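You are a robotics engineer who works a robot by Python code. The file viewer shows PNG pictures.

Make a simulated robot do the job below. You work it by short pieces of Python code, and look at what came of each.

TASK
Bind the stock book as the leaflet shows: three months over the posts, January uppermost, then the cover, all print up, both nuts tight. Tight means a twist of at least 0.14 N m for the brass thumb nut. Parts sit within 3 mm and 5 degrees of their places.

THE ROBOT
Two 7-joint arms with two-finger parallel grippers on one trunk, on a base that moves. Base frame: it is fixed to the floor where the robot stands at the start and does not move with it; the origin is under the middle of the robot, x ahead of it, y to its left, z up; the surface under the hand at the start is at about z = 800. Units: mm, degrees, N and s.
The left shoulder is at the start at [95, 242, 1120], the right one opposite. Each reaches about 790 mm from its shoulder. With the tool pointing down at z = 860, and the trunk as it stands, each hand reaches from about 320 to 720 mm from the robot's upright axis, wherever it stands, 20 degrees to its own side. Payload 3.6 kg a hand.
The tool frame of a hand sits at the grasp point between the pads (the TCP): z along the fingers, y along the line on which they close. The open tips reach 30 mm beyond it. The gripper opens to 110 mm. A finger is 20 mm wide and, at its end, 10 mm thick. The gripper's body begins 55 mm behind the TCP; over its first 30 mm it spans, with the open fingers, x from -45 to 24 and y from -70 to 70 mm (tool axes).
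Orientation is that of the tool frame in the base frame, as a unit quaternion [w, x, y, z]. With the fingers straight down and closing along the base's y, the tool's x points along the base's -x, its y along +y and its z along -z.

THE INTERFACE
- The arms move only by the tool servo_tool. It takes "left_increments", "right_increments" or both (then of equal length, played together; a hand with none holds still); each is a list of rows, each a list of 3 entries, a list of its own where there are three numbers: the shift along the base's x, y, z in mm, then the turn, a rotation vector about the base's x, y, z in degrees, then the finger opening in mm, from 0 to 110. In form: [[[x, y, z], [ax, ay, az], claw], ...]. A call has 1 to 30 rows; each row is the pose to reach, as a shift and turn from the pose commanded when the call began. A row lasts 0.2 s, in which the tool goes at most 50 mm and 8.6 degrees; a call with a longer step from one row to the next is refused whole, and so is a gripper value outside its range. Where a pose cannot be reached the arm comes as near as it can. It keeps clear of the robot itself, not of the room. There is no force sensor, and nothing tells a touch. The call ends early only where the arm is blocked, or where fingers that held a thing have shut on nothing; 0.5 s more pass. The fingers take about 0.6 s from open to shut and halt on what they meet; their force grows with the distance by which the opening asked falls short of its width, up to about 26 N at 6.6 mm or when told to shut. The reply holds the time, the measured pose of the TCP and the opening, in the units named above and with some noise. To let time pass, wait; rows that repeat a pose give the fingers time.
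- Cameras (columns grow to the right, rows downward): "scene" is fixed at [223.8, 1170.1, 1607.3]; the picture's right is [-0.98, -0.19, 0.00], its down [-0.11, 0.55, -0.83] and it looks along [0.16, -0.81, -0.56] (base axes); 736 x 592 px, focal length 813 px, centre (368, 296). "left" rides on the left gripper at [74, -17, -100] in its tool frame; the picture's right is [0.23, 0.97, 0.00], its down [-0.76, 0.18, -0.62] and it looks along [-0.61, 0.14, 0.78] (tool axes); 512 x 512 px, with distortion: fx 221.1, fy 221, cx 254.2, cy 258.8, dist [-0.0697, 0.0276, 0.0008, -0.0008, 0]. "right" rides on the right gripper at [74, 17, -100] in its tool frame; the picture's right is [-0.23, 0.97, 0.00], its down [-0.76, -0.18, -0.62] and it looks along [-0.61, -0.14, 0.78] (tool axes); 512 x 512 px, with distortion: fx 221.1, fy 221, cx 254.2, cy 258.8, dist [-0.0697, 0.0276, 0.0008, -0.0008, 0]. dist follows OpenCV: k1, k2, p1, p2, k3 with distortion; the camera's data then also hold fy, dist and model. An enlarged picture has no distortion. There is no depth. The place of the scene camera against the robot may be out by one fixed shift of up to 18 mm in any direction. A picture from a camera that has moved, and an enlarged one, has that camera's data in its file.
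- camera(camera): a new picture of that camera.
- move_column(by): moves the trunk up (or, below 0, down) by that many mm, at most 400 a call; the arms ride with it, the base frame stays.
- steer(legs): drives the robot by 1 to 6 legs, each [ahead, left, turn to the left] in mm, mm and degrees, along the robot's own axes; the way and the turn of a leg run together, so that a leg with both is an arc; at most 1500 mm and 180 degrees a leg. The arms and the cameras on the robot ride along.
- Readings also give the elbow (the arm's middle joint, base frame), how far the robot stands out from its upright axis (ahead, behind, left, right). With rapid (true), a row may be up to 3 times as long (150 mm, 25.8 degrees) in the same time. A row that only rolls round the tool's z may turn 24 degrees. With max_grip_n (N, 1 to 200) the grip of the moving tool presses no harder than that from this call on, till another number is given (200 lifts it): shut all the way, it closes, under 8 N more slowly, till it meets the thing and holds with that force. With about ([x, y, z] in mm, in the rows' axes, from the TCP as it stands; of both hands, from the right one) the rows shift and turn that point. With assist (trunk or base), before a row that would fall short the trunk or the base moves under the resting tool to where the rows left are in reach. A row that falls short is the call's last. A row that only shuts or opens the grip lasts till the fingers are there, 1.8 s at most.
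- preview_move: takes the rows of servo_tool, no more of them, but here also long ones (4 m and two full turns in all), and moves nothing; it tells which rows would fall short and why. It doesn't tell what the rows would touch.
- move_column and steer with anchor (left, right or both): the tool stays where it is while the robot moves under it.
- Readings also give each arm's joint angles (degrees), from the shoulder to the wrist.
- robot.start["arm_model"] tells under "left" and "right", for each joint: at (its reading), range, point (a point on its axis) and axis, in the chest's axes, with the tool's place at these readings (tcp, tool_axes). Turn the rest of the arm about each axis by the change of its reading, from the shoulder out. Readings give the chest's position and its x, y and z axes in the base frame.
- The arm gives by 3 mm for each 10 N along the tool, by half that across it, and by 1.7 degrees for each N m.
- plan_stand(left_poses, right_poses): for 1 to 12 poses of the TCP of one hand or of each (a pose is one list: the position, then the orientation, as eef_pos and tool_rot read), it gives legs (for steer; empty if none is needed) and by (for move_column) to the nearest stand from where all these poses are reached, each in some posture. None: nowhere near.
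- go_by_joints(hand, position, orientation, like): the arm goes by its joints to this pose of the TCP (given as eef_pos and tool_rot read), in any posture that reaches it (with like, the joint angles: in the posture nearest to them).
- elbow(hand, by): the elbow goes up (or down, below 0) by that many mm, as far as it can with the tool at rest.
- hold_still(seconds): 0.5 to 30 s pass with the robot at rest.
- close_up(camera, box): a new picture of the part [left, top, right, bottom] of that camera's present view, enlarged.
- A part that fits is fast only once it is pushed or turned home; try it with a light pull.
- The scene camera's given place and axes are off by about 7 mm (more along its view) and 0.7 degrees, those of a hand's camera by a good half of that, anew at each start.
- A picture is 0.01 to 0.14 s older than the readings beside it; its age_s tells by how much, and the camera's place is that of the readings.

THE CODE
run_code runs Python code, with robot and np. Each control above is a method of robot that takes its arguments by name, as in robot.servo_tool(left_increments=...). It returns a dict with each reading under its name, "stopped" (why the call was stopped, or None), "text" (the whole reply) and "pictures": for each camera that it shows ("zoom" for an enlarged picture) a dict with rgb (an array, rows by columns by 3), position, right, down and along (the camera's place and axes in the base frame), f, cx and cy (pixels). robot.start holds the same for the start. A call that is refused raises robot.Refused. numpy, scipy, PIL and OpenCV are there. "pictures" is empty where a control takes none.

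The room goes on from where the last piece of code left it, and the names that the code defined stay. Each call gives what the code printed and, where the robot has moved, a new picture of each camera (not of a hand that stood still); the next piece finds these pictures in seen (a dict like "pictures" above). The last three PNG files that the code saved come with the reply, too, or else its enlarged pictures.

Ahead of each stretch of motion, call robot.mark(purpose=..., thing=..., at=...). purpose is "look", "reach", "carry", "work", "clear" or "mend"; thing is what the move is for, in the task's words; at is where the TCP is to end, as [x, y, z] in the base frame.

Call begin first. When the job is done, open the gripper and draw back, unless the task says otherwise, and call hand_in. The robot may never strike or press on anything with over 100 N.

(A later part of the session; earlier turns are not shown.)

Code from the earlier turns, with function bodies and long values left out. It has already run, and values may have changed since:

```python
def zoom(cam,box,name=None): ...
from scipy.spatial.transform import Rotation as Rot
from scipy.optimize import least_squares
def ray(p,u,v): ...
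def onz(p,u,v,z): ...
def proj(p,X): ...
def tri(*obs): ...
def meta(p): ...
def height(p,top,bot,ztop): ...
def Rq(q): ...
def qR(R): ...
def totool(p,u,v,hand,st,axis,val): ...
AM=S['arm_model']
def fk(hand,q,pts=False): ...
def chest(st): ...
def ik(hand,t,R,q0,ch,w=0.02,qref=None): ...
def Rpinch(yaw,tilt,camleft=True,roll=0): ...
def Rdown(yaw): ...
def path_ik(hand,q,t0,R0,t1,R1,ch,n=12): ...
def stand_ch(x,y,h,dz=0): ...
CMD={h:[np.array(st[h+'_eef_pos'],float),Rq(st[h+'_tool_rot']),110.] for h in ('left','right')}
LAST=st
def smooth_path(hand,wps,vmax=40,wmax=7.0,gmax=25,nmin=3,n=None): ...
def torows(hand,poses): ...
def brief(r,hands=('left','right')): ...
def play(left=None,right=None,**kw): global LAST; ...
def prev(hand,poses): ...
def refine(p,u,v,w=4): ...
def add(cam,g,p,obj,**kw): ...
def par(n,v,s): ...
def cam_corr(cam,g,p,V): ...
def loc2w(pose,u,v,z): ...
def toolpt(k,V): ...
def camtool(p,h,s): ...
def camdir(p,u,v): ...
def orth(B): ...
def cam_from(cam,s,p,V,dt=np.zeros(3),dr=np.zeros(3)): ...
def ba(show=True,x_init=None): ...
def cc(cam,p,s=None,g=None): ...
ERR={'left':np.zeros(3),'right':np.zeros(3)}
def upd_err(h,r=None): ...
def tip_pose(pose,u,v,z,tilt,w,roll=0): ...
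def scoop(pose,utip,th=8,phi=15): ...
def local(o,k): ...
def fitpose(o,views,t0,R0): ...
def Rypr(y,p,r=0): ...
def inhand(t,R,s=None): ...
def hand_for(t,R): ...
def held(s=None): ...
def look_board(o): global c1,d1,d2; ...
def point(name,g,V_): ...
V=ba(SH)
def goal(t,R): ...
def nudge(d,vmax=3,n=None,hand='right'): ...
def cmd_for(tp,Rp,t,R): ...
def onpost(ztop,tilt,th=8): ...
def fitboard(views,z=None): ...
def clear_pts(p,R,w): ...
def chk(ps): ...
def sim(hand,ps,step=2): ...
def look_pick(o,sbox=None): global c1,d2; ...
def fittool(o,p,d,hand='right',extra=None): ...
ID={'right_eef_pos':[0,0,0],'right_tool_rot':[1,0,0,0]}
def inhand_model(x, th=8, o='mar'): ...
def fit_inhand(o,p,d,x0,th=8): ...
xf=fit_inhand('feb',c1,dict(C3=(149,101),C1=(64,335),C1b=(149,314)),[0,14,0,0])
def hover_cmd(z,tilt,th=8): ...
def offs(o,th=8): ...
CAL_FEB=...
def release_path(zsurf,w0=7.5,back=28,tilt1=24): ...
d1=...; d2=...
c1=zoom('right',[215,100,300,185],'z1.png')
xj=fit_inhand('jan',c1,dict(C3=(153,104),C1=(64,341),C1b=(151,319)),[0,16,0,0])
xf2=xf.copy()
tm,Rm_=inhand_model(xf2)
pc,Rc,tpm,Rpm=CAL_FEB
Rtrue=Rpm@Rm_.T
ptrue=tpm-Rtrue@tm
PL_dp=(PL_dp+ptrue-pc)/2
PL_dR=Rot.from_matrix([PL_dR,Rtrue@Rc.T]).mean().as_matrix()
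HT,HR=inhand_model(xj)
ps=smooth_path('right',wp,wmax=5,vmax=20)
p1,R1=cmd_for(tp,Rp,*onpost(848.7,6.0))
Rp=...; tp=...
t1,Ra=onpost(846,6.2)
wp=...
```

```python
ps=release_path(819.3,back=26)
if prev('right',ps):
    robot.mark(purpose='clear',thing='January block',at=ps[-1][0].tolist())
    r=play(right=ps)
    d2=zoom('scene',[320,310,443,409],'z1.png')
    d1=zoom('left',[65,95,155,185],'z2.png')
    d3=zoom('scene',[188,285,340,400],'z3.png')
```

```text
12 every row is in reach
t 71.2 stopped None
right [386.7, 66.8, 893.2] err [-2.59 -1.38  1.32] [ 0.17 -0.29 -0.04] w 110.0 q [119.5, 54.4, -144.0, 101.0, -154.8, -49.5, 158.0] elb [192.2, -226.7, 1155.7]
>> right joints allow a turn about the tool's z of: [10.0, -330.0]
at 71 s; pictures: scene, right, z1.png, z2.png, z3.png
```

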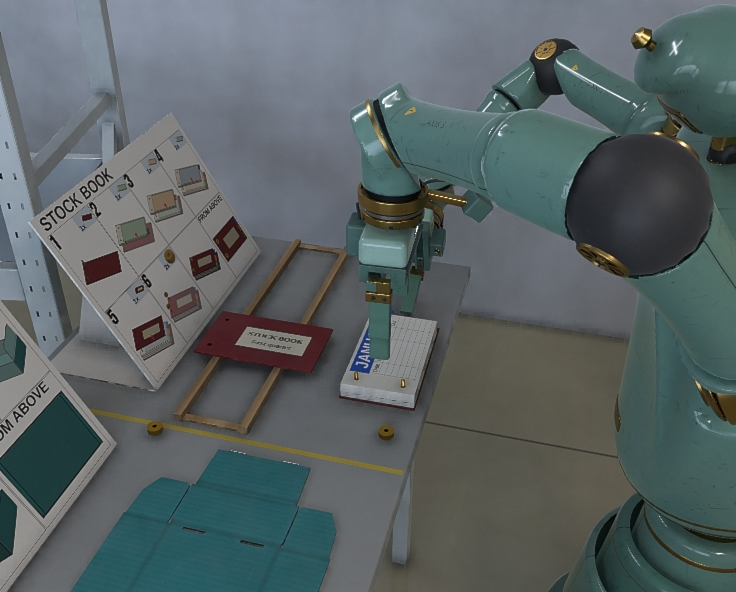

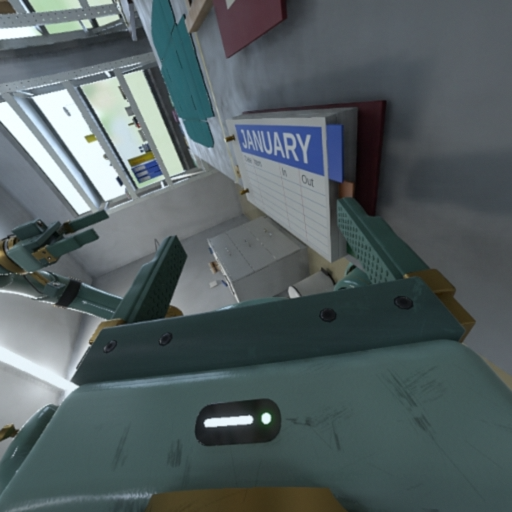

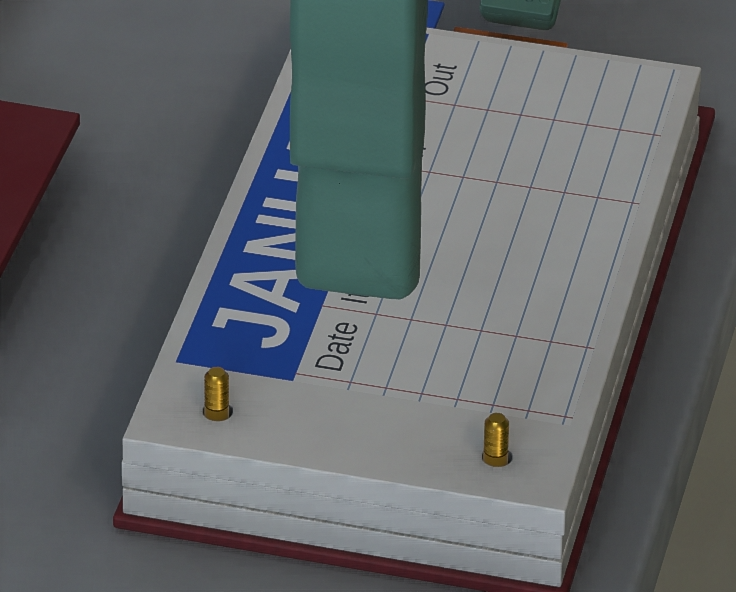

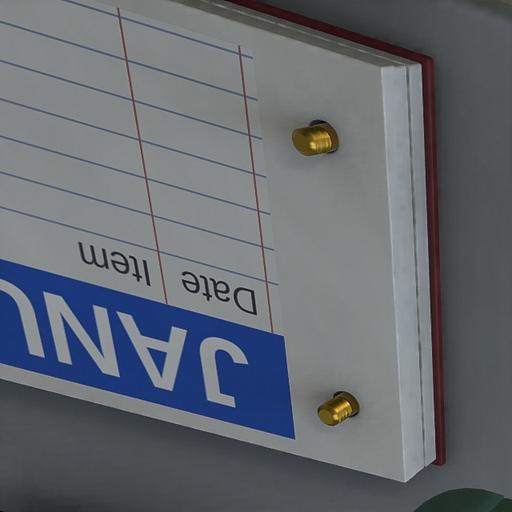

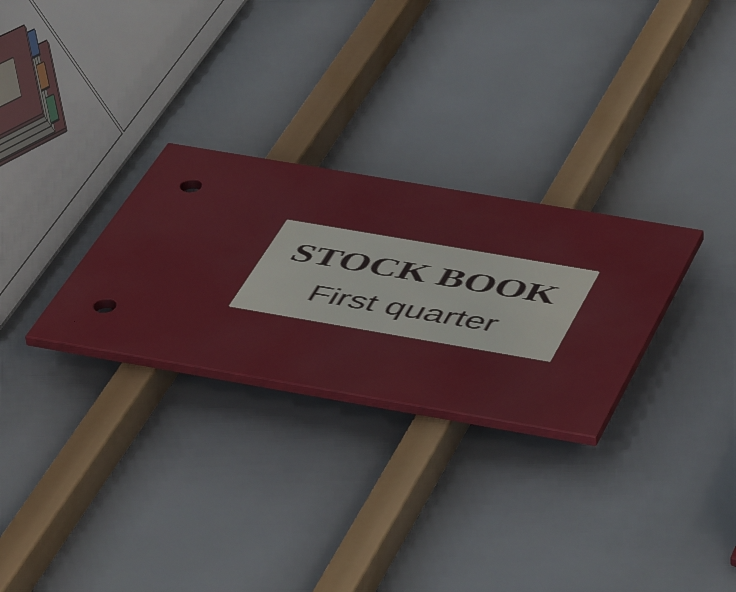

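```python
BR=fitboard([(cc('scene',d2),dict(P1=(497,417.5),P2=(216.5,371.5))),(cc('left',d1,g='L5'),dict(P1=(302,140.5),P2=(327,413.5)))])
tj,Rj=fitpose('jan',[(cc('scene',d2),dict(G3=(176,362),G4=(294,381),R1e=(661,136),R2e=(640,204),R3e=(595,349),R4e=(573,418),C3=(122,438),C4=(563,510))),
  (cc('left',d1,g='L5'),dict(G3=(295,439),G4=(284,336),R4e=(239,46),R3e=(118,8),C4=(383,68),C3=(404,482)))],[BR[0],BR[1],827.6],Rypr(87,0))
D3=cc('scene',d3)
def w2loc(pose,X):
    a=np.radians(pose[2]);d=X[:2]-pose[:2];return np.array([d[0]*np.cos(a)+d[1]*np.sin(a),-d[0]*np.sin(a)+d[1]*np.cos(a)])
print(V['zc'],V['cdim'])
for k,uv in dict(H1=(190.5,186),H2=(104.5,306),L3=(287,220),L4=(229,306),L1=(599,271),L2=(550,362),C3=(169,143),C4=(26,338),C1=(703,231),C2=(595,436)).items():
    l=w2loc(V['cov'],onz(D3,*uv,V['zc'][0]));print(k,l)
    if k[0]=='L': V[k]=l
print('th',height(D3,(595,436),(595.5,446),V['zc'][0]))
print('far rail edge',w2loc(V['cov'],onz(D3,267,157,814.3)),w2loc(V['cov'],onz(D3,119,366,814.3)))
def hand_pts(w):
    pts=[[x,w/2+(10 if z>3 else 15.2),z] for x in(-11,11) for z in np.arange(-70,31,2.5)]+[[x,57,z] for x in (-25,0,25) for z in np.arange(-100,-54,5)]+[[x,33,z] for x in (65,80,95) for z in (-92,-108,-124)]
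    return np.array(pts)
def stack_clear(ps,top=827.7):
    out=[]
    for p,R,w in ps:
        X=p+hand_pts(w)@R.T;L=(X-tj)@Rypr(BR[2],0)
        d=np.c_[np.maximum(0,np.maximum(L[:,0]-16,-188-L[:,0])),np.maximum(0,np.abs(L[:,1])-55.5),np.maximum(0,X[:,2]-top)]
        out.append(np.linalg.norm(d,axis=1).min())
    print('stack',np.round(out,1))
ERR['right']=np.array([0,-1.0,0.7])
wp=[([400,62,912],Rpinch(74,8,False),110),([445,110,925],Rpinch(34,4,False),100),([492,175,915],Rpinch(2,26,False),90),tip_pose(V['cov'],-182,0,822,37,90)]
ps=smooth_path('right',wp,wmax=6.8,vmax=26)
stack_clear(ps);prev('right',ps);sim('right',ps,3)
stack_clear([tip_pose(V['cov'],-177,0,812.5,36,90),tip_pose(V['cov'],-170,0,809.3,35,90),tip_pose(V['cov'],-163,0,809.2,32,90)])
```

```text
board [396.5  256.28  87.36] res [ 0.7  1.3  1.1  1.5 -0.9  0.8 -1.2  1.8]
fit [396.12 256.88 828.98] ypr [87.57 -0.09  0.11] rms 0.56 max 1.1 sd [0.12 0.24 0.31 0.17 0.2  0.1 ]
[817.86] [  17.43 -175.3    56.93]
H1 [  0.06 -35.18]
H2 [ 0.08 34.94]
L3 [-38.97 -25.44]
L4 [-38.91  24.22]
L1 [-148.88  -25.87]
L2 [-149.17   24.66]
C3 [ 17.43 -57.04]
C4 [17.29 57.38]
C1 [-175.32  -56.45]
C2 [-174.85   56.47]
th (np.float64(3.9898348678931734), array([-0.06,  0.  ]))
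far rail edge [-16.13 -62.82] [-15.31  58.85]
stack [ 0.   0.   0.   4.5 10.7 16.5 19.8 23.  26.4 29.1 31.2 32.4 33.4 34.2 35.5 36.8 37.4 34.9 24.5 14.9  9.1  7.3]
22 every row is in reach
0 [ 119.   54. -143.  100. -154.  -50.  158.] 0.0 [ 193. -226. 1154.] [ 381. -106.  968.]
3 [ 114.   59. -138.  102. -149.  -48.  152.] 0.0 [ 174. -242. 1135.] [ 365. -117.  957.]
6 [ 103.   66. -126.  109. -132.  -37.  131.] 0.0 [ 146. -259. 1104.] [ 330. -107.  940.]
9 [  90.   64. -112.  119.  -67.  -29.   63.] 0.0 [ 151. -254. 1075.] [298. -44. 941.]
12 [  92.   52. -114.  123.  -15.  -59.   38.] 0.0 [ 206. -213. 1072.] [289.  38. 954.]
15 [  93.   36. -106.  119.   24.  -85.   35.] 0.0 [ 262. -144. 1068.] [308. 129. 986.]
18 [  92.   26. -101.  109.   47.  -98.   37.] 0.0 [ 284.  -95. 1061.] [334. 183. 999.]
21 [  90.   24. -100.  105.   51.  -97.   37.] 0.0 [ 287.  -83. 1053.] [346. 194. 990.]
stack [1.9 2.5 2.9]
at 71 s; pictures: scene
```

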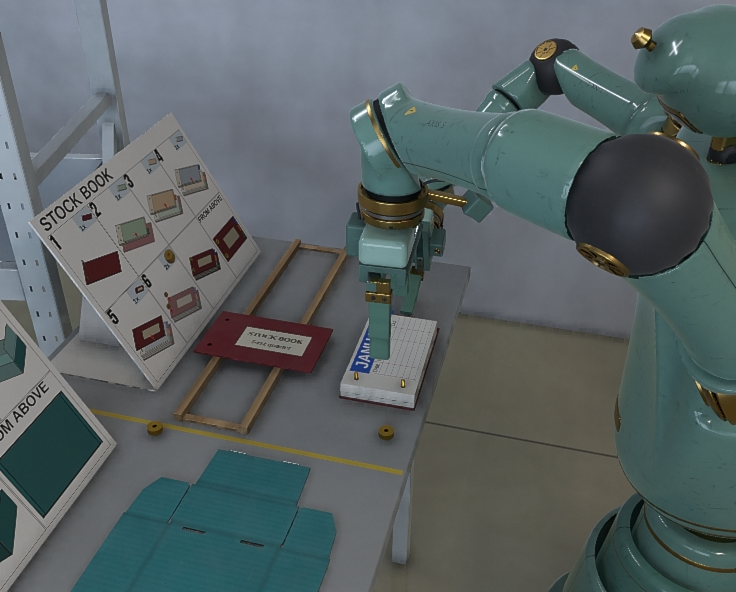

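```python
wp=[([397,60,912],Rpinch(74,8,False),110),([445,110,925],Rpinch(34,4,False),100),([492,175,915],Rpinch(2,27,False),90),tip_pose(V['cov'],-182,0,820,39,90)]
ps=smooth_path('right',wp,wmax=6.3,vmax=24)
stack_clear(ps,829)
if prev('right',ps):
    robot.mark(purpose='reach',thing='cover',at=wp[-1][0].tolist())
    r=play(right=ps)
    c1=zoom('right',[170,90,400,300],'z1.png')
    C1=cc('right',c1)
    print({k:proj(C1,point(('cov',k),None,V))[0].round(0).tolist() for k in ('C1','C2','C3','C4','H1','H2','L1','L2','L3','L4')})
    d2=zoom('scene',[285,290,408,389],'z2.png')
    def padpts(w): return [np.array(LAST['right_eef_pos'])+Rq(LAST['right_tool_rot'])@np.array([s*9.58,w/2+0.3,28.75]) for s in (1,-1)]
    print(proj(cc('scene',d2),padpts(90)))
    d1=zoom('left',[45,130,135,220],'z3.png')
    print(proj(cc('left',d1,g='L5'),padpts(90)))
```

```text
stack [ 0.   0.   0.   1.4  6.9 12.8 17.3 19.8 22.8 25.8 28.3 30.  31.1 32.1 32.8 33.8 34.9 35.9 36.1 29.6 19.8 12.1  7.6  6.1]
24 every row is in reach
t 76.3 stopped None
right [498.3, 184.3, 872.4] err [-1.07  0.01 -0.75] [ 0.3  -0.11  0.23] w 89.7 q [77.4, 24.4, -84.2, 104.6, 48.0, -101.9, 26.1] elb [272.0, -83.5, 998.5]
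>> right joints allow a turn about the tool's z of: [210.0, -230.0]
{'C1': [293.0, 94.0], 'C2': [322.0, 423.0], 'C3': [15.0, 125.0], 'C4': [91.0, 310.0], 'H1': [45.0, 169.0], 'H2': [92.0, 286.0], 'L1': [241.0, 209.0], 'L2': [263.0, 337.0], 'L3': [85.0, 191.0], 'L4': [118.0, 282.0]}
[[266.72 339.02]
 [245.   381.88]]
[[234.37 334.12]
 [297.74 350.33]]
at 76 s; pictures: scene, right, z1.png, z2.png, z3.png
```

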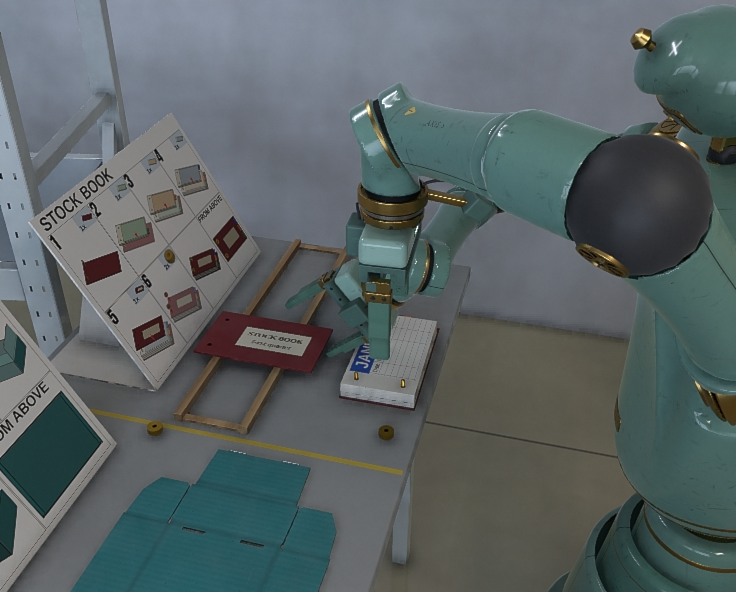

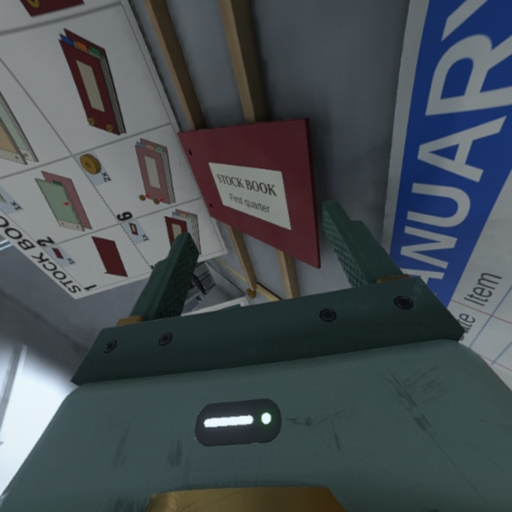

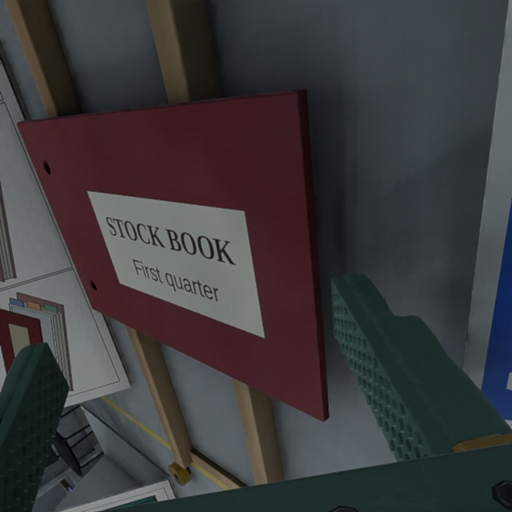

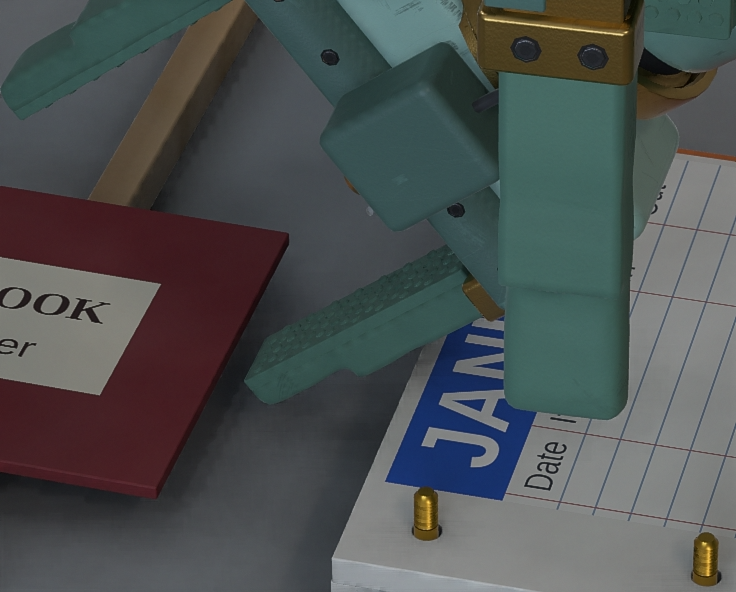

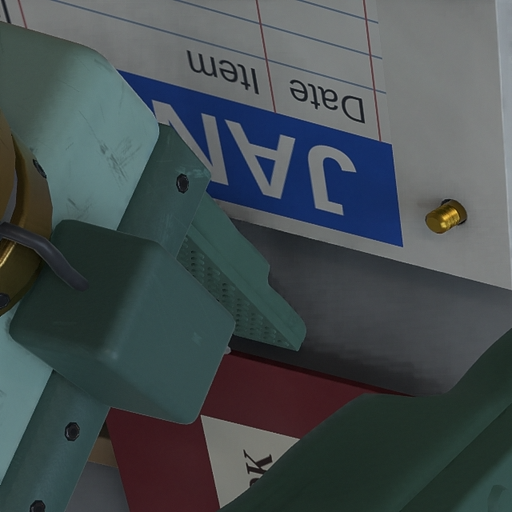

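```python
ERR['right']=fittool('cov',c1,dict(C1=(297,94),C2=(324,421),C3=(17,123),H1=(47,167.5),H2=(93.5,286),L1=(245,211),L2=(264,338),L3=(88,191),L4=(119,282)))
print(w2loc(V['cov'],np.mean(padpts(90),0)),np.mean(padpts(90),0))
wp=[tip_pose(V['cov'],-178.5,0,812.5,38.5,90),tip_pose(V['cov'],-173,0,808.7,37,90),tip_pose(V['cov'],-163,0,808.5,33.5,90)]
ps=smooth_path('right',wp,vmax=5,wmax=2)
stack_clear([(p+ERR['right'],R,w) for p,R,w in ps],828.5)
robot.mark(purpose='reach',thing='cover',at=wp[-1][0].tolist())
r=play(right=ps)
c1=zoom('right',[270,150,390,290],'z1.png')
C1=cc('right',c1)
print({k:proj(C1,point(('cov',k),None,V))[0].round(0).tolist() for k in ('C2','L1','L2')})
d2=zoom('scene',[285,290,408,389],'z2.png');print(proj(cc('scene',d2),padpts(90)))
d1=zoom('left',[45,130,135,220],'z3.png')
```

```text
offset [ 0.42 -0.54  0.73 -0.1  -0.04  0.2 ] rms 0.64 tip [487.6  184.57 811.48] tip err [-0.49 -0.41 -0.05]
[-184.2    1.2] [492.25 184.93 819.09]
stack [5.3 3.5 2.1 2.9 3.7 3.9]
t 77.8 stopped None
right [513.5, 181.8, 863.9] err [-0.14 -1.06  1.27] [-0.04  0.04 -0.02] w 89.8 q [76.3, 24.0, -86.4, 101.8, 39.0, -97.6, 26.5] elb [267.1, -83.4, 990.9]
>> right joints allow a turn about the tool's z of: [210.0, -240.0]
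{'C2': [249.0, 507.0], 'L1': [119.0, 119.0], 'L2': [149.0, 345.0]}
[[196.18 349.09]
 [173.49 392.02]]
at 78 s; pictures: scene, right, z1.png, z2.png, z3.png
```

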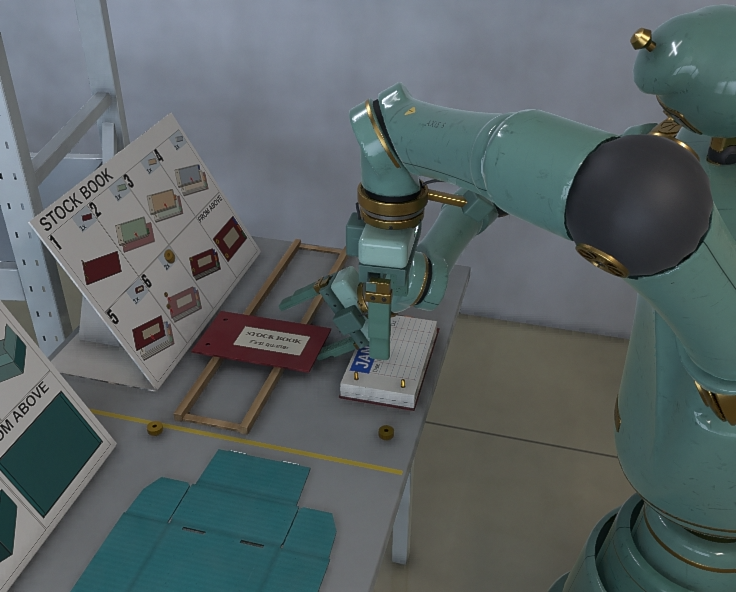

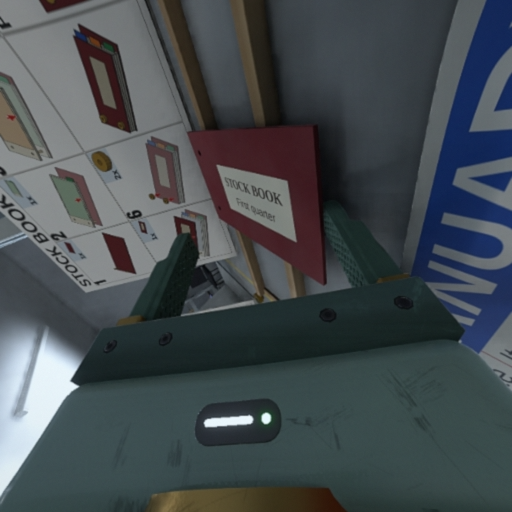

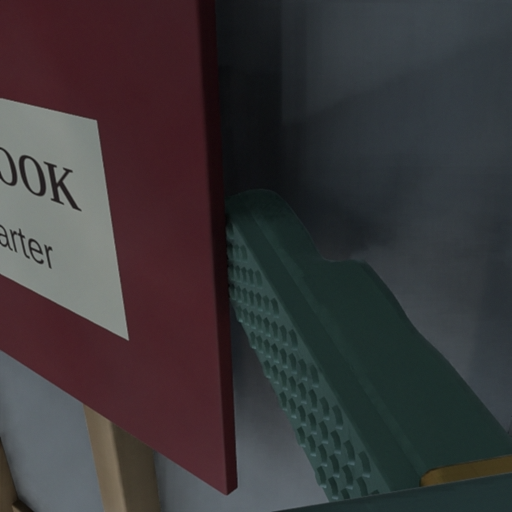

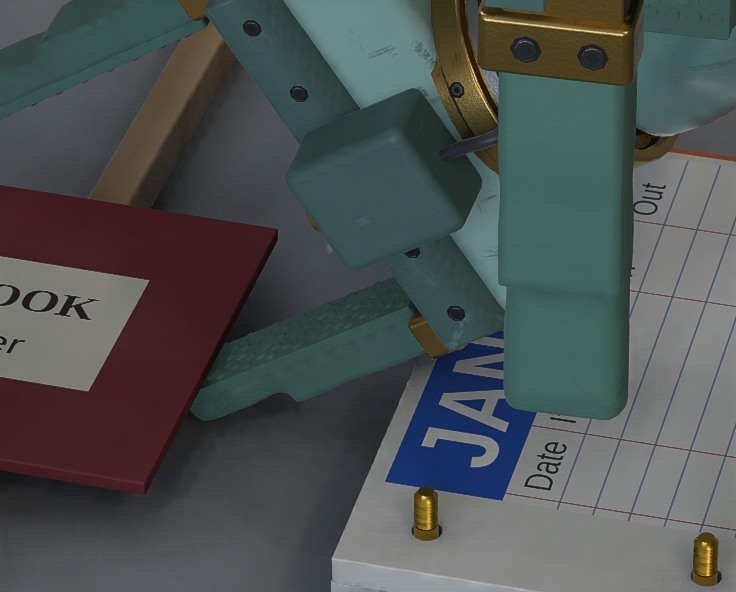

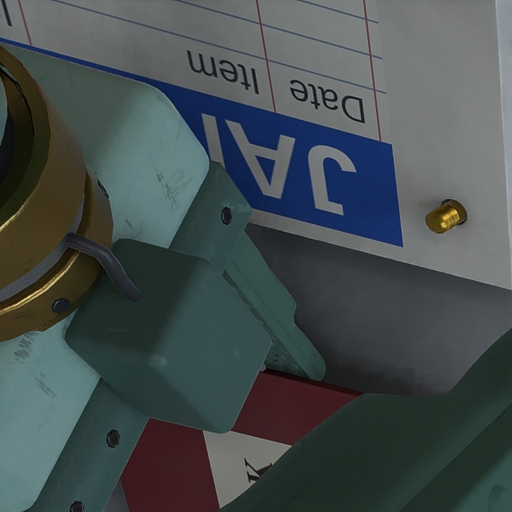

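```python
CT=cam_from('right',ID,c1,V)
for uv in [(225,205),(226,220),(230,295)]:
    o,d=ray(CT,*uv);print(o+d*(45.2-o[1])/d[1])
print(proj(CT,[[9.58,45.2,28.75],[-9.58,45.2,28.75]]))
tp,Rp=fitpose('cov',[(cc('scene',d2),dict(L1=(149,281),L2=(90,392),C1=(277,229),C2=(145,483))),(cc('left',d1,g='L5'),dict(L1=(203,431)))],[679,172,818],Rypr(-3.5,0))
print(w2loc(V['cov'],np.mean(padpts(90),0)),np.mean(padpts(90),0))
print(w2loc(V['cov'],onz(cc('scene',d2),149,281,817.86)),w2loc(V['cov'],onz(cc('scene',d2),90,392,817.86)))
c2=zoom('right',[290,180,375,265],'z1.png')
```

```text
[11.47 45.2  22.37]
[ 8.67 45.2  22.2 ]
[-6.83 45.2  22.07]
[[216.52 199.48]
 [221.76 289.2 ]]
fit [678.17 177.49 821.25] ypr [-2.84  0.    0.21] rms 1.47 max 3.3 sd [0.3  0.87 3.09 0.34 1.12 0.28]
[-163.86   -0.67] [512.44 181.83 810.26]
[-145.76  -26.  ] [-146.34   23.91]
at 78 s; pictures: z1.png
```

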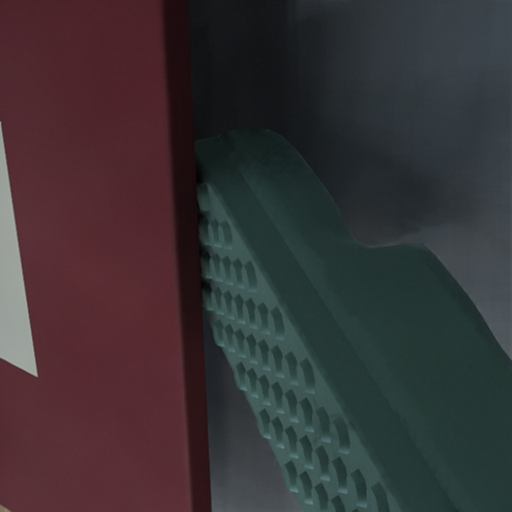

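```python
p0,R0,_=CMD['right'];c0_=p0+R0@np.array([0,45,22.]);yaw=V['cov'][2]
a=np.array([np.cos(np.radians(yaw)),np.sin(np.radians(yaw)),0]);rr=156
keys=[(1.2,33.5,90),(3,33,86),(5.3,31.5,77),(7.7,29.5,66),(10,27,54),(12.2,24.5,42),(14.2,22,31),(15.8,20,22),(16.8,18.7,15),(17.3,18,9)]
ps=[]
for ph,th,w in keys:
    R=Rpinch(yaw,th,False);c=c0_+a*rr*(1-np.cos(np.radians(ph)))+[0,0,rr*np.sin(np.radians(ph))]
    ps.append((c-R@np.array([0,w/2,22.]),R,w))
ps.append((ps[-1][0],ps[-1][1],0))
print(np.array([p[0] for p in ps]));stack_clear(ps,829)
robot.mark(purpose='reach',thing='cover',at=ps[-1][0].tolist())
r=play(right=ps)
c1=zoom('right',[215,100,300,185],'z1.png')
d2=zoom('scene',[188,265,358,390],'z2.png')
c2=zoom('right',[210,170,295,255],'z3.png')
```

```text
[[513.68 182.86 865.9 ]
 [512.34 182.94 869.17]
 [509.18 183.13 871.7 ]
 [505.67 183.35 873.42]
 [502.2  183.56 874.1 ]
 [499.39 183.73 874.16]
 [497.36 183.85 873.85]
 [496.17 183.93 873.3 ]
 [495.41 183.97 872.21]
 [494.71 184.02 870.43]
 [494.71 184.02 870.43]]
stack [ 6.6 10.3 14.4 18.6 19.3 16.1 12.6  9.6  6.9  4.2  4.2]
t 80.6 stopped None
right [493.6, 183.4, 871.8] err [-1.11 -0.62  1.37] [-0.23 -0.1   0.22] w 0.1 q [72.2, 24.6, -91.6, 106.0, 19.6, -102.9, 36.3] elb [252.9, -84.2, 973.3]
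>> right joints allow a turn about the tool's z of: [210.0, -260.0]
at 81 s; pictures: scene, right, z1.png, z2.png, z3.png
```

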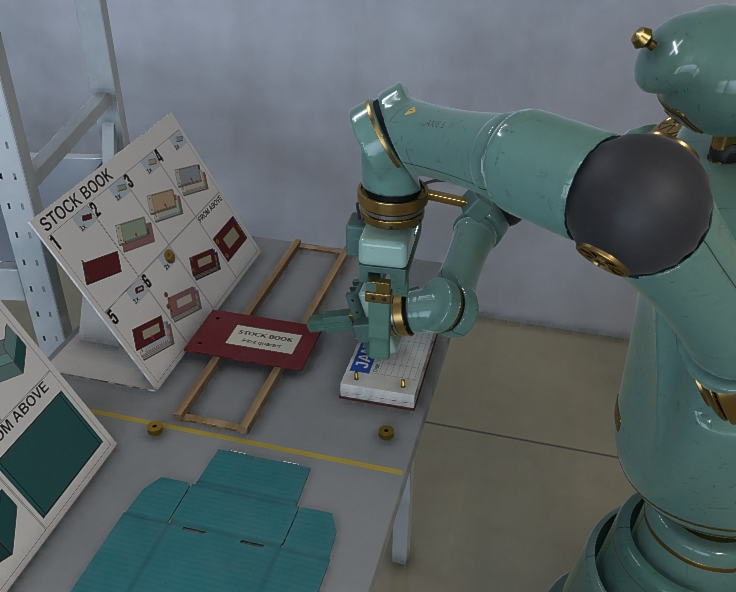

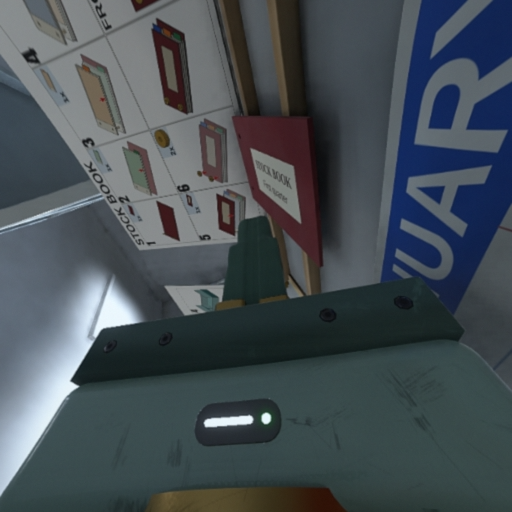

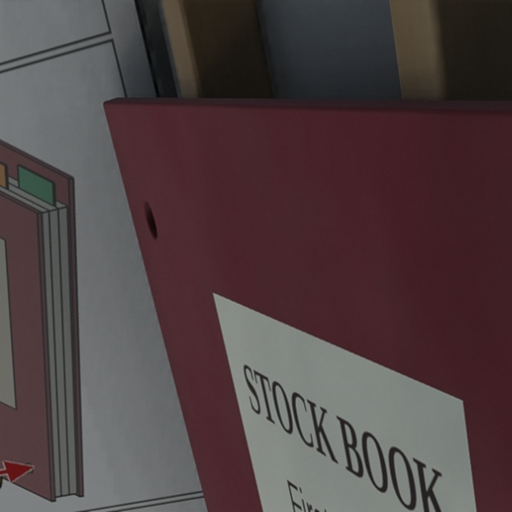

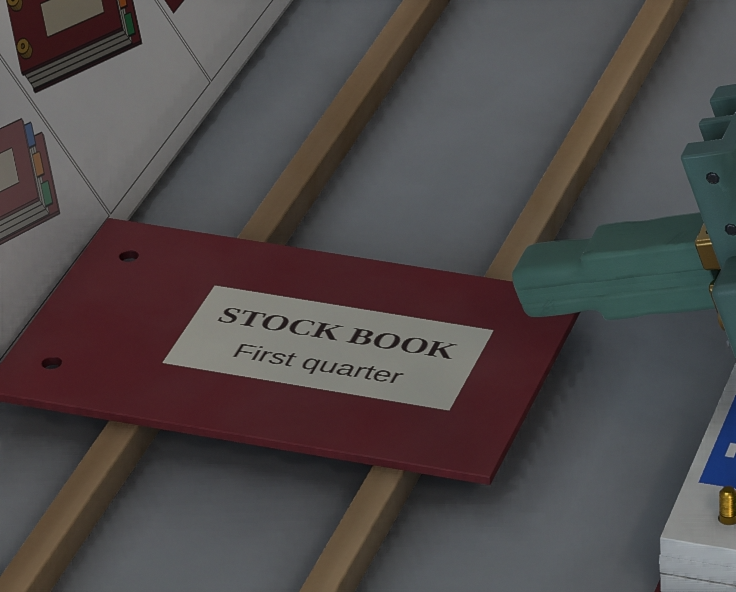

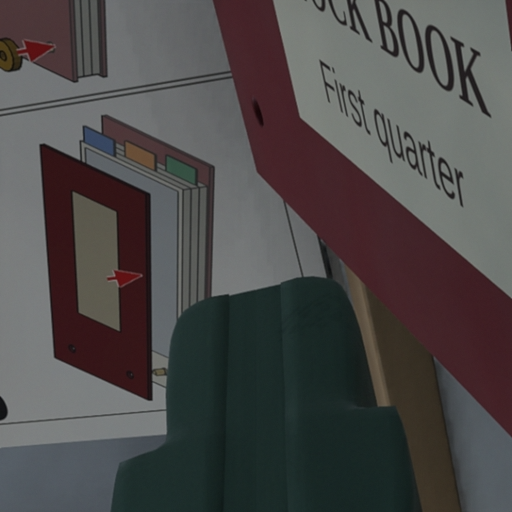

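```python
D2=cc('scene',d2)
def f(x):
    W=dict(V,cov=x);return np.concatenate([proj(D2,point(('cov',k),None,W))[0]-uv for k,uv in dict(H1=(128.5,256),H2=(51.5,363),L3=(214,286),L4=(162,363),L1=(493,330),L2=(449,411)).items()])
rr_=least_squares(f,V['cov']);print(rr_.x,rr_.fun.round(1));COV0=V['cov'].copy();V['cov']=rr_.x
corner=point(('cov','C1'),None,V);print(corner)
def pick_place(psi,ug,vg,depth):
    c=loc2w(V['cov'],ug,vg,810.5);R=Rpinch(psi,9,False)
    tip=c+depth*np.array([np.cos(np.radians(psi)),np.sin(np.radians(psi)),0])
    pk=tip-R@np.array([0,55,30.])
    psi2=psi-V['cov'][2]+BR[2];l=w2loc(V['cov'],tip);R2=Rpinch(psi2,5,False,0)
    return (pk,R),(loc2w(BR,l[0],l[1],858)-R2@np.array([0,0,30.]),R2)
rgR=np.array(AM['right']['range']);rgL=np.array(AM['left']['range'])
def marg(q,rg): return np.minimum(q-rg[:,0],rg[:,1]-q).min()
for nm,args in (('corner',(53,-175.3,-56.9,15.5)),('side',(86.5,-79,-56.9,15.5))):
    A,B=pick_place(*args);print(nm,A[0],B[0])
    for base in ([-97,261,0],[30,200,0],[60,170,10],[30,160,20],[20,140,30],[60,140,30],[20,120,45]):
        ch=stand_ch(*base)
        qa,ea,pa=ik('right',*A,np.array([90,70,-115,120,-90,-35,90.]),ch)
        qb,eb,pb=path_ik('right',qa,A[0],A[1],B[0],B[1],ch,8)
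        qn,en,_=ik('left',[689,394,832],Rdown(0),np.array([100,20,90,40,160,-110,0.]),ch)
        qp,ep,_=ik('left',[361,258,866],Rdown(0),np.array([120,20,90,120,160,-110,0.]),ch)
        print(base,np.round(qa),round(ea),np.round(qb),round(eb),np.round(pb[3]),'| L',np.round(qn),round(en),np.round(qp),round(ep))
```

```text
[692.8  171.77  -3.04] [-0.1  0.4 -0.1  0.2  0.5 -0.   0.4 -0.4 -0.4 -0.  -0.3 -0.1]
[514.73 124.21 817.86]
corner [511.41 119.82 869.52] [456.8   69.96 860.61]
[-97, 261, 0] [  93.   46. -120.   91.  -98.  -31.  104.] 0 [  98.   20. -145.   41. -122. -131.  170.] 70 [ 294.  -70. 1076.] | L [ 92. -21. 145.  26. 162. -25.  63.] 158 [ 92. -21. 145.   4.  -1. 133. 150.] 136
[30, 200, 0] [  91.   49. -124.  120.  -55.  -40.   54.] 0 [ 100.   19. -145.   65. -127. -123.  170.] 4 [ 423. -129. 1087.] | L [ 99. -21. 145.  51. 162. -12.  54.] 174 [ 168.  145.  143.  142.  162.   70. -147.] 179
[60, 170, 10] [  86.   59. -126.  131.  -46.  -52.   45.] 0 [ 104.   35. -145.   86. -141. -103.  159.] 0 [ 484. -170. 1105.] | L [ 78. -21. 145.   4. 162. -55.  61.] 184 [168. 145. 145. 142.  35. -68.  57.] 180
[30, 160, 20] [  83.   71. -124.  132.  -50.  -53.   49.] 0 [ 104.   49. -145.   87. -144. -103.  159.] 0 [ 483. -170. 1105.] | L [ 78. -21. 145.   4. 162. -26.  48.] 186 [ 168.  145.  137.  142.  162.   59. -159.] 210
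[20, 140, 30] [  79.   81. -125.  135.  -52.  -59.   52.] 0 [  95.   68. -129.   93. -156. -100.  165.] 0 [ 479. -198. 1085.] | L [ 76. -21. 145.   4. 162.  -3.  35.] 221 [ 168.  145.  134.  142.  162.   54. -166.] 235
[60, 140, 30] [  74.   80. -127.  140.  -51.  -67.   49.] 0 [  95.   72. -130.  102. -162.  -91.  162.] 0 [ 507. -215. 1086.] | L [ 75. -21. 145.   4. 162.  -5.  36.] 222 [168. 145. 138. 142.  26. -57.  38.] 213
[20, 120, 45] [  76.   96. -135.  139.  -58.  -72.   62.] 0 [  63.   90. -101.  100. -160.  -98.  161.] 0 [ 492. -191. 1097.] | L [ 88. -21. 145.   4.  58.  72. 115.] 228 [168. 145. 130. 142.  15. -48.  26.] 270
side [610.56 113.62 869.52] [464.06 173.96 860.61]
[-97, 261, 0] [  92.   16. -145.   28. -106.  -86.  170.] 36 [  99.   -1. -145.   32. -130. -145.  170.] 108 [ 307.   42. 1079.] | L [ 92. -21. 145.  26. 162. -25.  63.] 158 [ 92. -21. 145.   4.  -1. 133. 150.] 136
[30, 200, 0] [ 101.   28. -137.   70. -120.  -67.  150.] 0 [ 100.   -5. -145.   51. -128. -135.  170.] 50 [ 433.    1. 1087.] | L [ 99. -21. 145.  51. 162. -12.  54.] 174 [ 168.  145.  143.  142.  162.   70. -147.] 179
[60, 170, 10] [ 105.   45. -139.   91. -120.  -55.  134.] 0 [ 101.    4. -145.   62. -129. -129.  170.] 19 [ 502.   -2. 1090.] | L [ 78. -21. 145.   4. 162. -55.  61.] 184 [168. 145. 145. 142.  35. -68.  57.] 180
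[30, 160, 20] [ 106.   58. -141.   93. -122.  -55.  135.] 0 [ 101.   16. -145.   65. -131. -129.  170.] 14 [ 510.    4. 1091.] | L [ 78. -21. 145.   4. 162. -26.  48.] 186 [ 168.  145.  137.  142.  162.   59. -159.] 210
[20, 140, 30] [ 105.   74. -138.   97. -129.  -52.  135.] 0 [ 102.   27. -145.   70. -133. -127.  170.] 3 [ 533.    8. 1094.] | L [ 76. -21. 145.   4. 162.  -3.  35.] 221 [ 168.  145.  134.  142.  162.   54. -166.] 235
[60, 140, 30] [ 101.   80. -133.  106. -133.  -45.  130.] 0 [ 100.   33. -137.   80. -146. -116.  170.] 0 [ 574.  -19. 1087.] | L [ 75. -21. 145.   4. 162.  -5.  36.] 222 [168. 145. 138. 142.  26. -57.  38.] 213
[20, 120, 45] [  77.   97. -113.  104. -131.  -54.  133.] 0 [ 100.   54. -136.   83. -149. -118.  170.] 0 [ 568.  -13. 1090.] | L [ 88. -21. 145.   4.  58.  72. 115.] 228 [168. 145. 130. 142.  15. -48.  26.] 270
at 81 s; pictures: none, as the robot has not moved
```

```python
rng=np.random.default_rng(0)
def multi(hand,t,R,ch,n=12):
    rg=np.array(AM[hand]['range']);out=[]
    for i in range(n):
        q0=rg[:,0]+(0.1+0.8*rng.random(7))*(rg[:,1]-rg[:,0])
        q,e,p=ik(hand,t,R,q0,ch,w=0.005)
        if e<1: out.append((np.round(q),np.round(p[3])))
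    return out
cur=np.array([-97,261,0.])
for base in ([60,170,10],[70,170,5]):
    ql=np.array(LAST['left_joint angles']);tl=np.array(LAST['left_eef_pos'])
    for s in np.linspace(0,1,8): ql,el,_=ik('left',tl,Rdown(0),ql,stand_ch(*(cur+(np.array(base)-cur)*s)))
    print(base,'anchored',np.round(ql),round(el))
    ch=stand_ch(*base);t=tl;R=Rdown(0);q=ql
    for nm,t1,R1 in [('nut1',[371,337,832],Rdown(0)),('post2',[431,255,865],Rdown(0)),('nut2',[689,394,832],Rdown(0)),('post1',[361,258,865],Rdown(0))]:
        q,e,pts=path_ik('left',q,t,R,t1,R1,ch,8);t=np.array(t1,float);R=R1
        print(nm,np.round(q),round(e,1),'elbow',np.round(pts[3]))
ch=stand_ch(60,170,10)
for nm,t1 in (('nut2',[689,394,832]),('post1',[361,258,865])):
    print(nm)
    for s in multi('left',t1,Rdown(0),ch,14): print('  ',*s)
```

```text
[60, 170, 10] anchored [ -9. 128.  52. 132. 162. -99.  84.] 1
nut1 [-64. 145.  54. 137.  94. -66. 110.] 26.9 elbow [ 344.  628. 1168.]
post2 [-64. 145.  64. 130. 101. -61. 101.] 78.1 elbow [ 345.  626. 1173.]
nut2 [-64. 145.  55.  92. 111. -48.  55.] 112.6 elbow [ 344.  628. 1169.]
post1 [-64. 145.  63. 140.  98. -63. 112.] 94.9 elbow [ 345.  626. 1172.]
[70, 170, 5] anchored [  8. 126.  36. 139. 162. -95.  82.] 9
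nut1 [-64. 145.  52. 141.  92. -71. 121.] 18.9 elbow [ 393.  602. 1167.]
post2 [-64. 145.  63. 132. 103. -66. 109.] 54.3 elbow [ 393.  599. 1173.]
nut2 [-64. 145.  53.  88. 116. -55.  57.] 73.4 elbow [ 393.  602. 1168.]
post1 [-64. 145.  62. 142.  99. -67. 119.] 57.1 elbow [ 393.  600. 1172.]
nut2
   [ 102.    2. -123.   37.  141.  -84.   45.] [ 421.  466. 1104.]
   [  83.    2.  -59.   37. -162.  112.  162.] [ 408.  465. 1031.]
   [  76.   -5.  -29.   37.   66. -121.   52.] [ 403.  437. 1008.]
   [  80.    0.  -47.   37.   81. -116.   55.] [ 406.  455. 1021.]
post1
   [  73.   17.  -80.  130.  121. -138.  149.] [366. 537. 977.]
   [ 146.  -11. -138.  130.  115.  -28.  106.] [ 353.  386. 1315.]
   [ 110.   14. -110.  130. -120.   84.  -99.] [ 405.  527. 1152.]
   [  74.   18.  -81.  130.  120. -136.  148.] [368. 538. 982.]
   [ 144.   -9. -136.  130.  113.  -31.  109.] [ 359.  396. 1310.]
at 81 s; pictures: none, as the robot has not moved
```

```python
PSI=56.
CP=np.array([corner[0],corner[1],PSI])   # frame at the cover's corner, along the approach
ERR['right']=np.array([-0.5,-0.8,0.6])
wp=[([503,160,895],Rpinch(14,8,False),35),([497,112,896],Rpinch(48,4,False),95),tip_pose(CP,-7,-2,814,9,110)]
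ps=smooth_path('right',wp,wmax=5.5,vmax=14,gmax=14)
stack_clear(ps,829)
print(np.round([(p+hand_pts(w)@R.T)[:,2].min() for p,R,w in ps]))
print(np.round([w2loc(V['cov'],p+R@np.array([0,w/2,30])) for p,R,w in ps]).T)
ok=prev('right',ps);sim('right',ps,3)
```

```text
stack [ 4.9  7.1 10.7 15.  17.7 17.1 16.7 16.3 15.9 15.3 14.2  9.2  7.1  2.4  3.4  4.9]
[834. 836. 840. 844. 847. 846. 846. 845. 845. 843. 838. 834. 824. 813. 805. 803.]
[[-170. -169. -167. -165. -163. -163. -165. -167. -169. -172. -174. -176. -177. -177. -177. -177.]
 [   1.   -0.   -3.   -6.  -10.  -15.  -20.  -26.  -32.  -38.  -44.  -49.  -55.  -60.  -62.  -63.]]
16 every row is in reach
0 [  73.   25.  -92.  106.   19. -102.   36.] 0.0 [255. -87. 974.] [314. 192. 929.]
3 [ 78.  31. -98. 109.   9. -88.  35.] 0.0 [ 252. -121. 1000.] [316. 152. 929.]
6 [  83.   41. -106.  110.  -13.  -64.   38.] 0.0 [ 235. -167. 1032.] [326.  84. 919.]
9 [  86.   50. -109.  106.  -45.  -38.   52.] 0.0 [ 210. -203. 1048.] [347.  13. 913.]
12 [  94.   51. -119.   97.  -92.  -32.   97.] 0.0 [ 211. -208. 1075.] [380. -40. 910.]
15 [  98.   48. -126.   92. -103.  -36.  113.] 0.0 [ 224. -197. 1086.] [396. -55. 902.]
at 81 s; pictures: scene
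```

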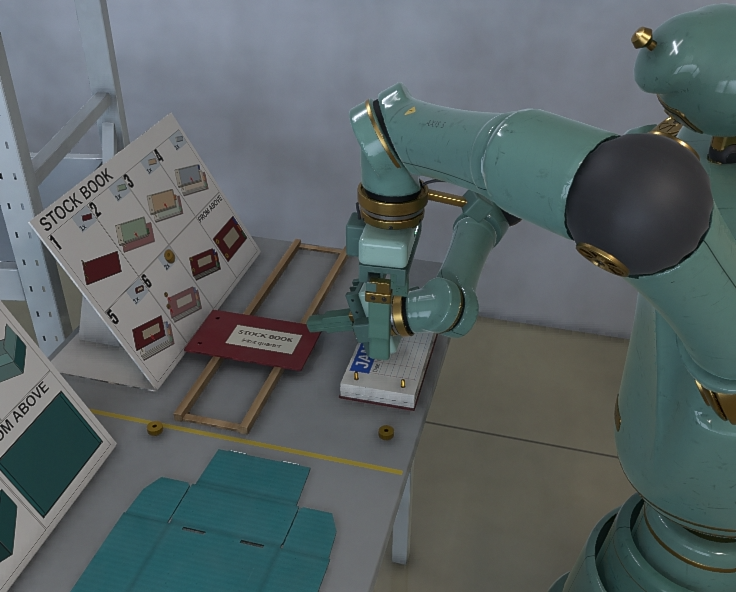

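```python
wp=[([503,160,895],Rpinch(14,8,False),35),([498,108,900],Rpinch(48,4,False),90),tip_pose(CP,-11,-3,830,7.5,110),tip_pose(CP,-7,-2,814,9,110)]
ps=smooth_path('right',wp,wmax=5.5,vmax=14,gmax=14)
stack_clear(ps,829)
if prev('right',ps):
    robot.mark(purpose='mend',thing='cover',at=wp[-1][0].tolist())
    r=play(right=ps)
    c1=zoom('right',[240,40,400,290],'z1.png')
    C1=cc('right',c1)
    print({k:proj(C1,point(('cov',k),None,V))[0].round(0).tolist() for k in ('C1','C2','C3','C4','H1','H2','L1','L2','L3','L4')})
    d2=zoom('scene',[265,280,388,379],'z2.png');print(proj(cc('scene',d2),padpts(110)))
    d1=zoom('left',[20,145,110,235],'z3.png');print(proj(cc('left',d1,g='L5'),padpts(110)),proj(cc('left',d1,g='L5'),corner))
```

```text
stack [ 4.9  6.8 10.  13.9 16.9 17.4 18.1 18.6 18.9 18.9 18.6 15.9 14.5 12.   7.7  5.6  4.9]
17 every row is in reach
t 84.3 stopped None
right [500.6, 100.9, 873.9] err [-0.61  0.24  1.48] [ 0.01 -0.29  0.13] w 109.8 q [93.5, 49.5, -119.4, 91.8, -110.1, -32.5, 114.6] elb [216.5, -202.8, 1071.4]
>> right joints allow a turn about the tool's z of: [60.0, -320.0]
{'C1': [267.0, 356.0], 'C2': [202.0, 375.0], 'C3': [112.0, -267.0], 'C4': [113.0, 43.0], 'H1': [126.0, -117.0], 'H2': [122.0, 44.0], 'L1': [225.0, 301.0], 'L2': [201.0, 324.0], 'L3': [153.0, 22.0], 'L4': [144.0, 108.0]}
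[[342.05 261.37]
 [389.15 290.94]]
[[196.33 286.07]
 [216.37 247.6 ]] [[225.47 283.05]]
at 84 s; pictures: scene, right, z1.png, z2.png, z3.png
```

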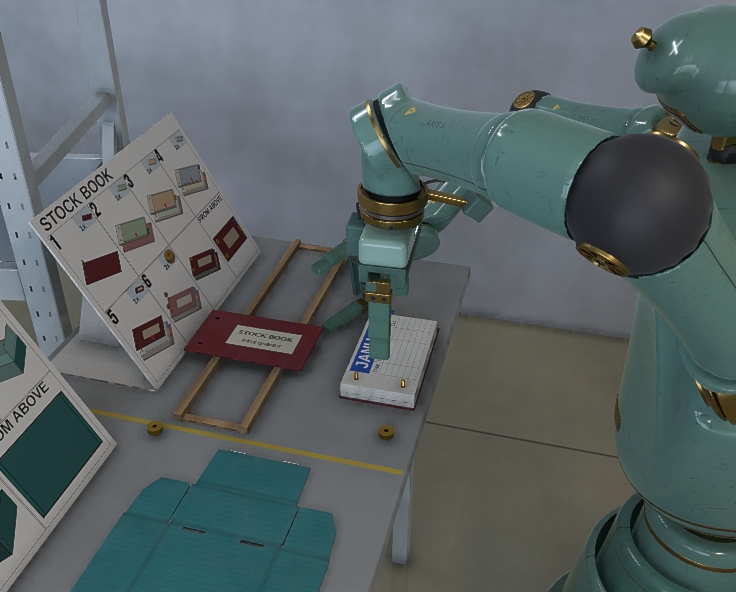

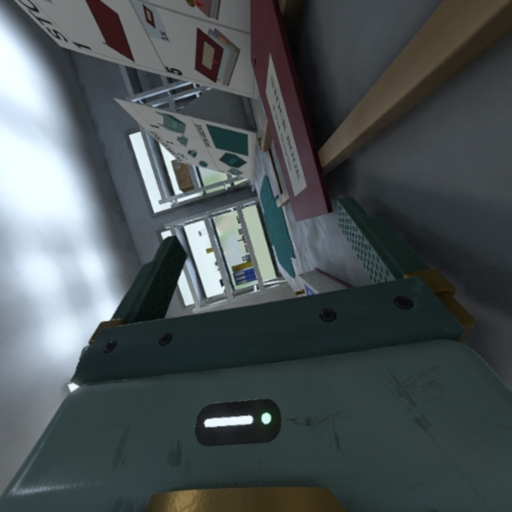

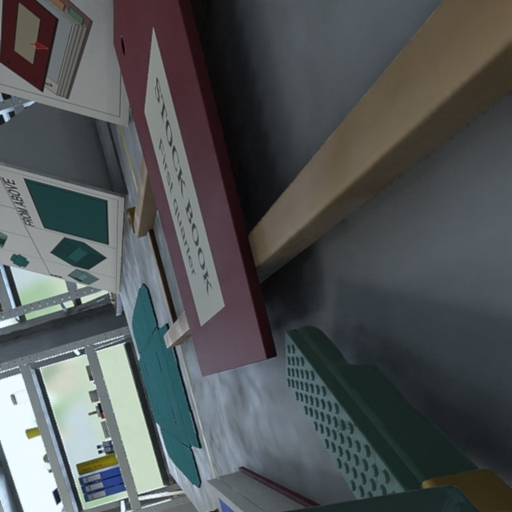

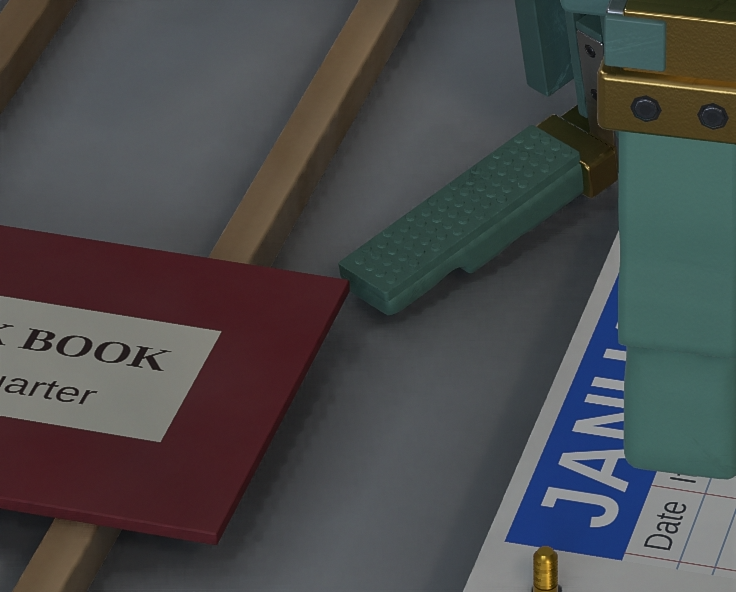

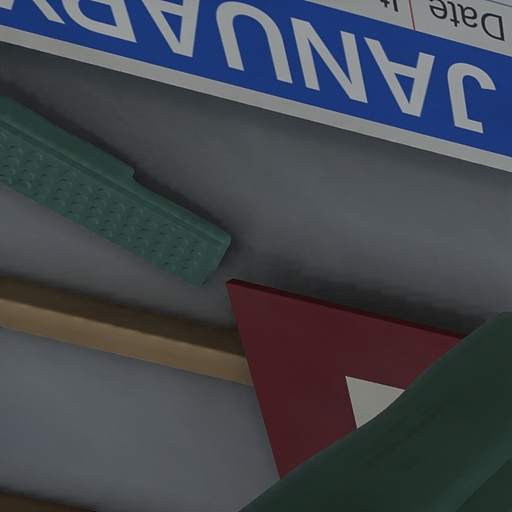

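```python
ERR['right']=fittool('cov',c1,dict(C1=(266,358),C2=(202,376),H2=(122.5,45),L1=(224,304),L2=(201,326),L3=(153.5,26),L4=(144,110)),extra=(cc('scene',d2),dict(Fpp=(340,265),Fmp=(386,294))))
wp=[tip_pose(CP,-2,-2,811.4,9,110),tip_pose(CP,18,-2,810.7,9,110)]
robot.mark(purpose='mend',thing='cover',at=wp[-1][0].tolist())
r=play(right=smooth_path('right',wp,vmax=7))
c1=zoom('right',[280,150,380,250],'z1.png')
C1=cc('right',c1)
print({k:proj(C1,point(('cov',k),None,V))[0].round(0).tolist() for k in ('C1','C2','L1','L2')})
d2=zoom('scene',[265,280,388,379],'z2.png');print(proj(cc('scene',d2),padpts(110)))
d1=zoom('left',[20,145,110,235],'z3.png');print(proj(cc('left',d1,g='L5'),padpts(110)))
```

```text
offset [ 0.81 -0.2  -0.58  0.03 -0.09 -0.03] rms 0.45 tip [513.52 118.2  814.4 ] tip err [0.55 0.11 1.  ]
t 85.7 stopped None
right [512.4, 120.7, 869.7] err [-1.74  0.23  0.98] [ 0.06 -0.12  0.27] w 109.8 q [92.2, 45.9, -117.9, 89.0, -108.6, -31.3, 113.5] elb [226.6, -188.8, 1068.8]
>> right joints allow a turn about the tool's z of: [60.0, -320.0]
{'C1': [285.0, 396.0], 'C2': [88.0, 411.0], 'L1': [160.0, 230.0], 'L2': [89.0, 279.0]}
[[283.04 310.6 ]
 [330.2  340.63]]
[[279.81 325.43]
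 [300.57 288.97]]
at 86 s; pictures: scene, right, z1.png, z2.png, z3.png
```

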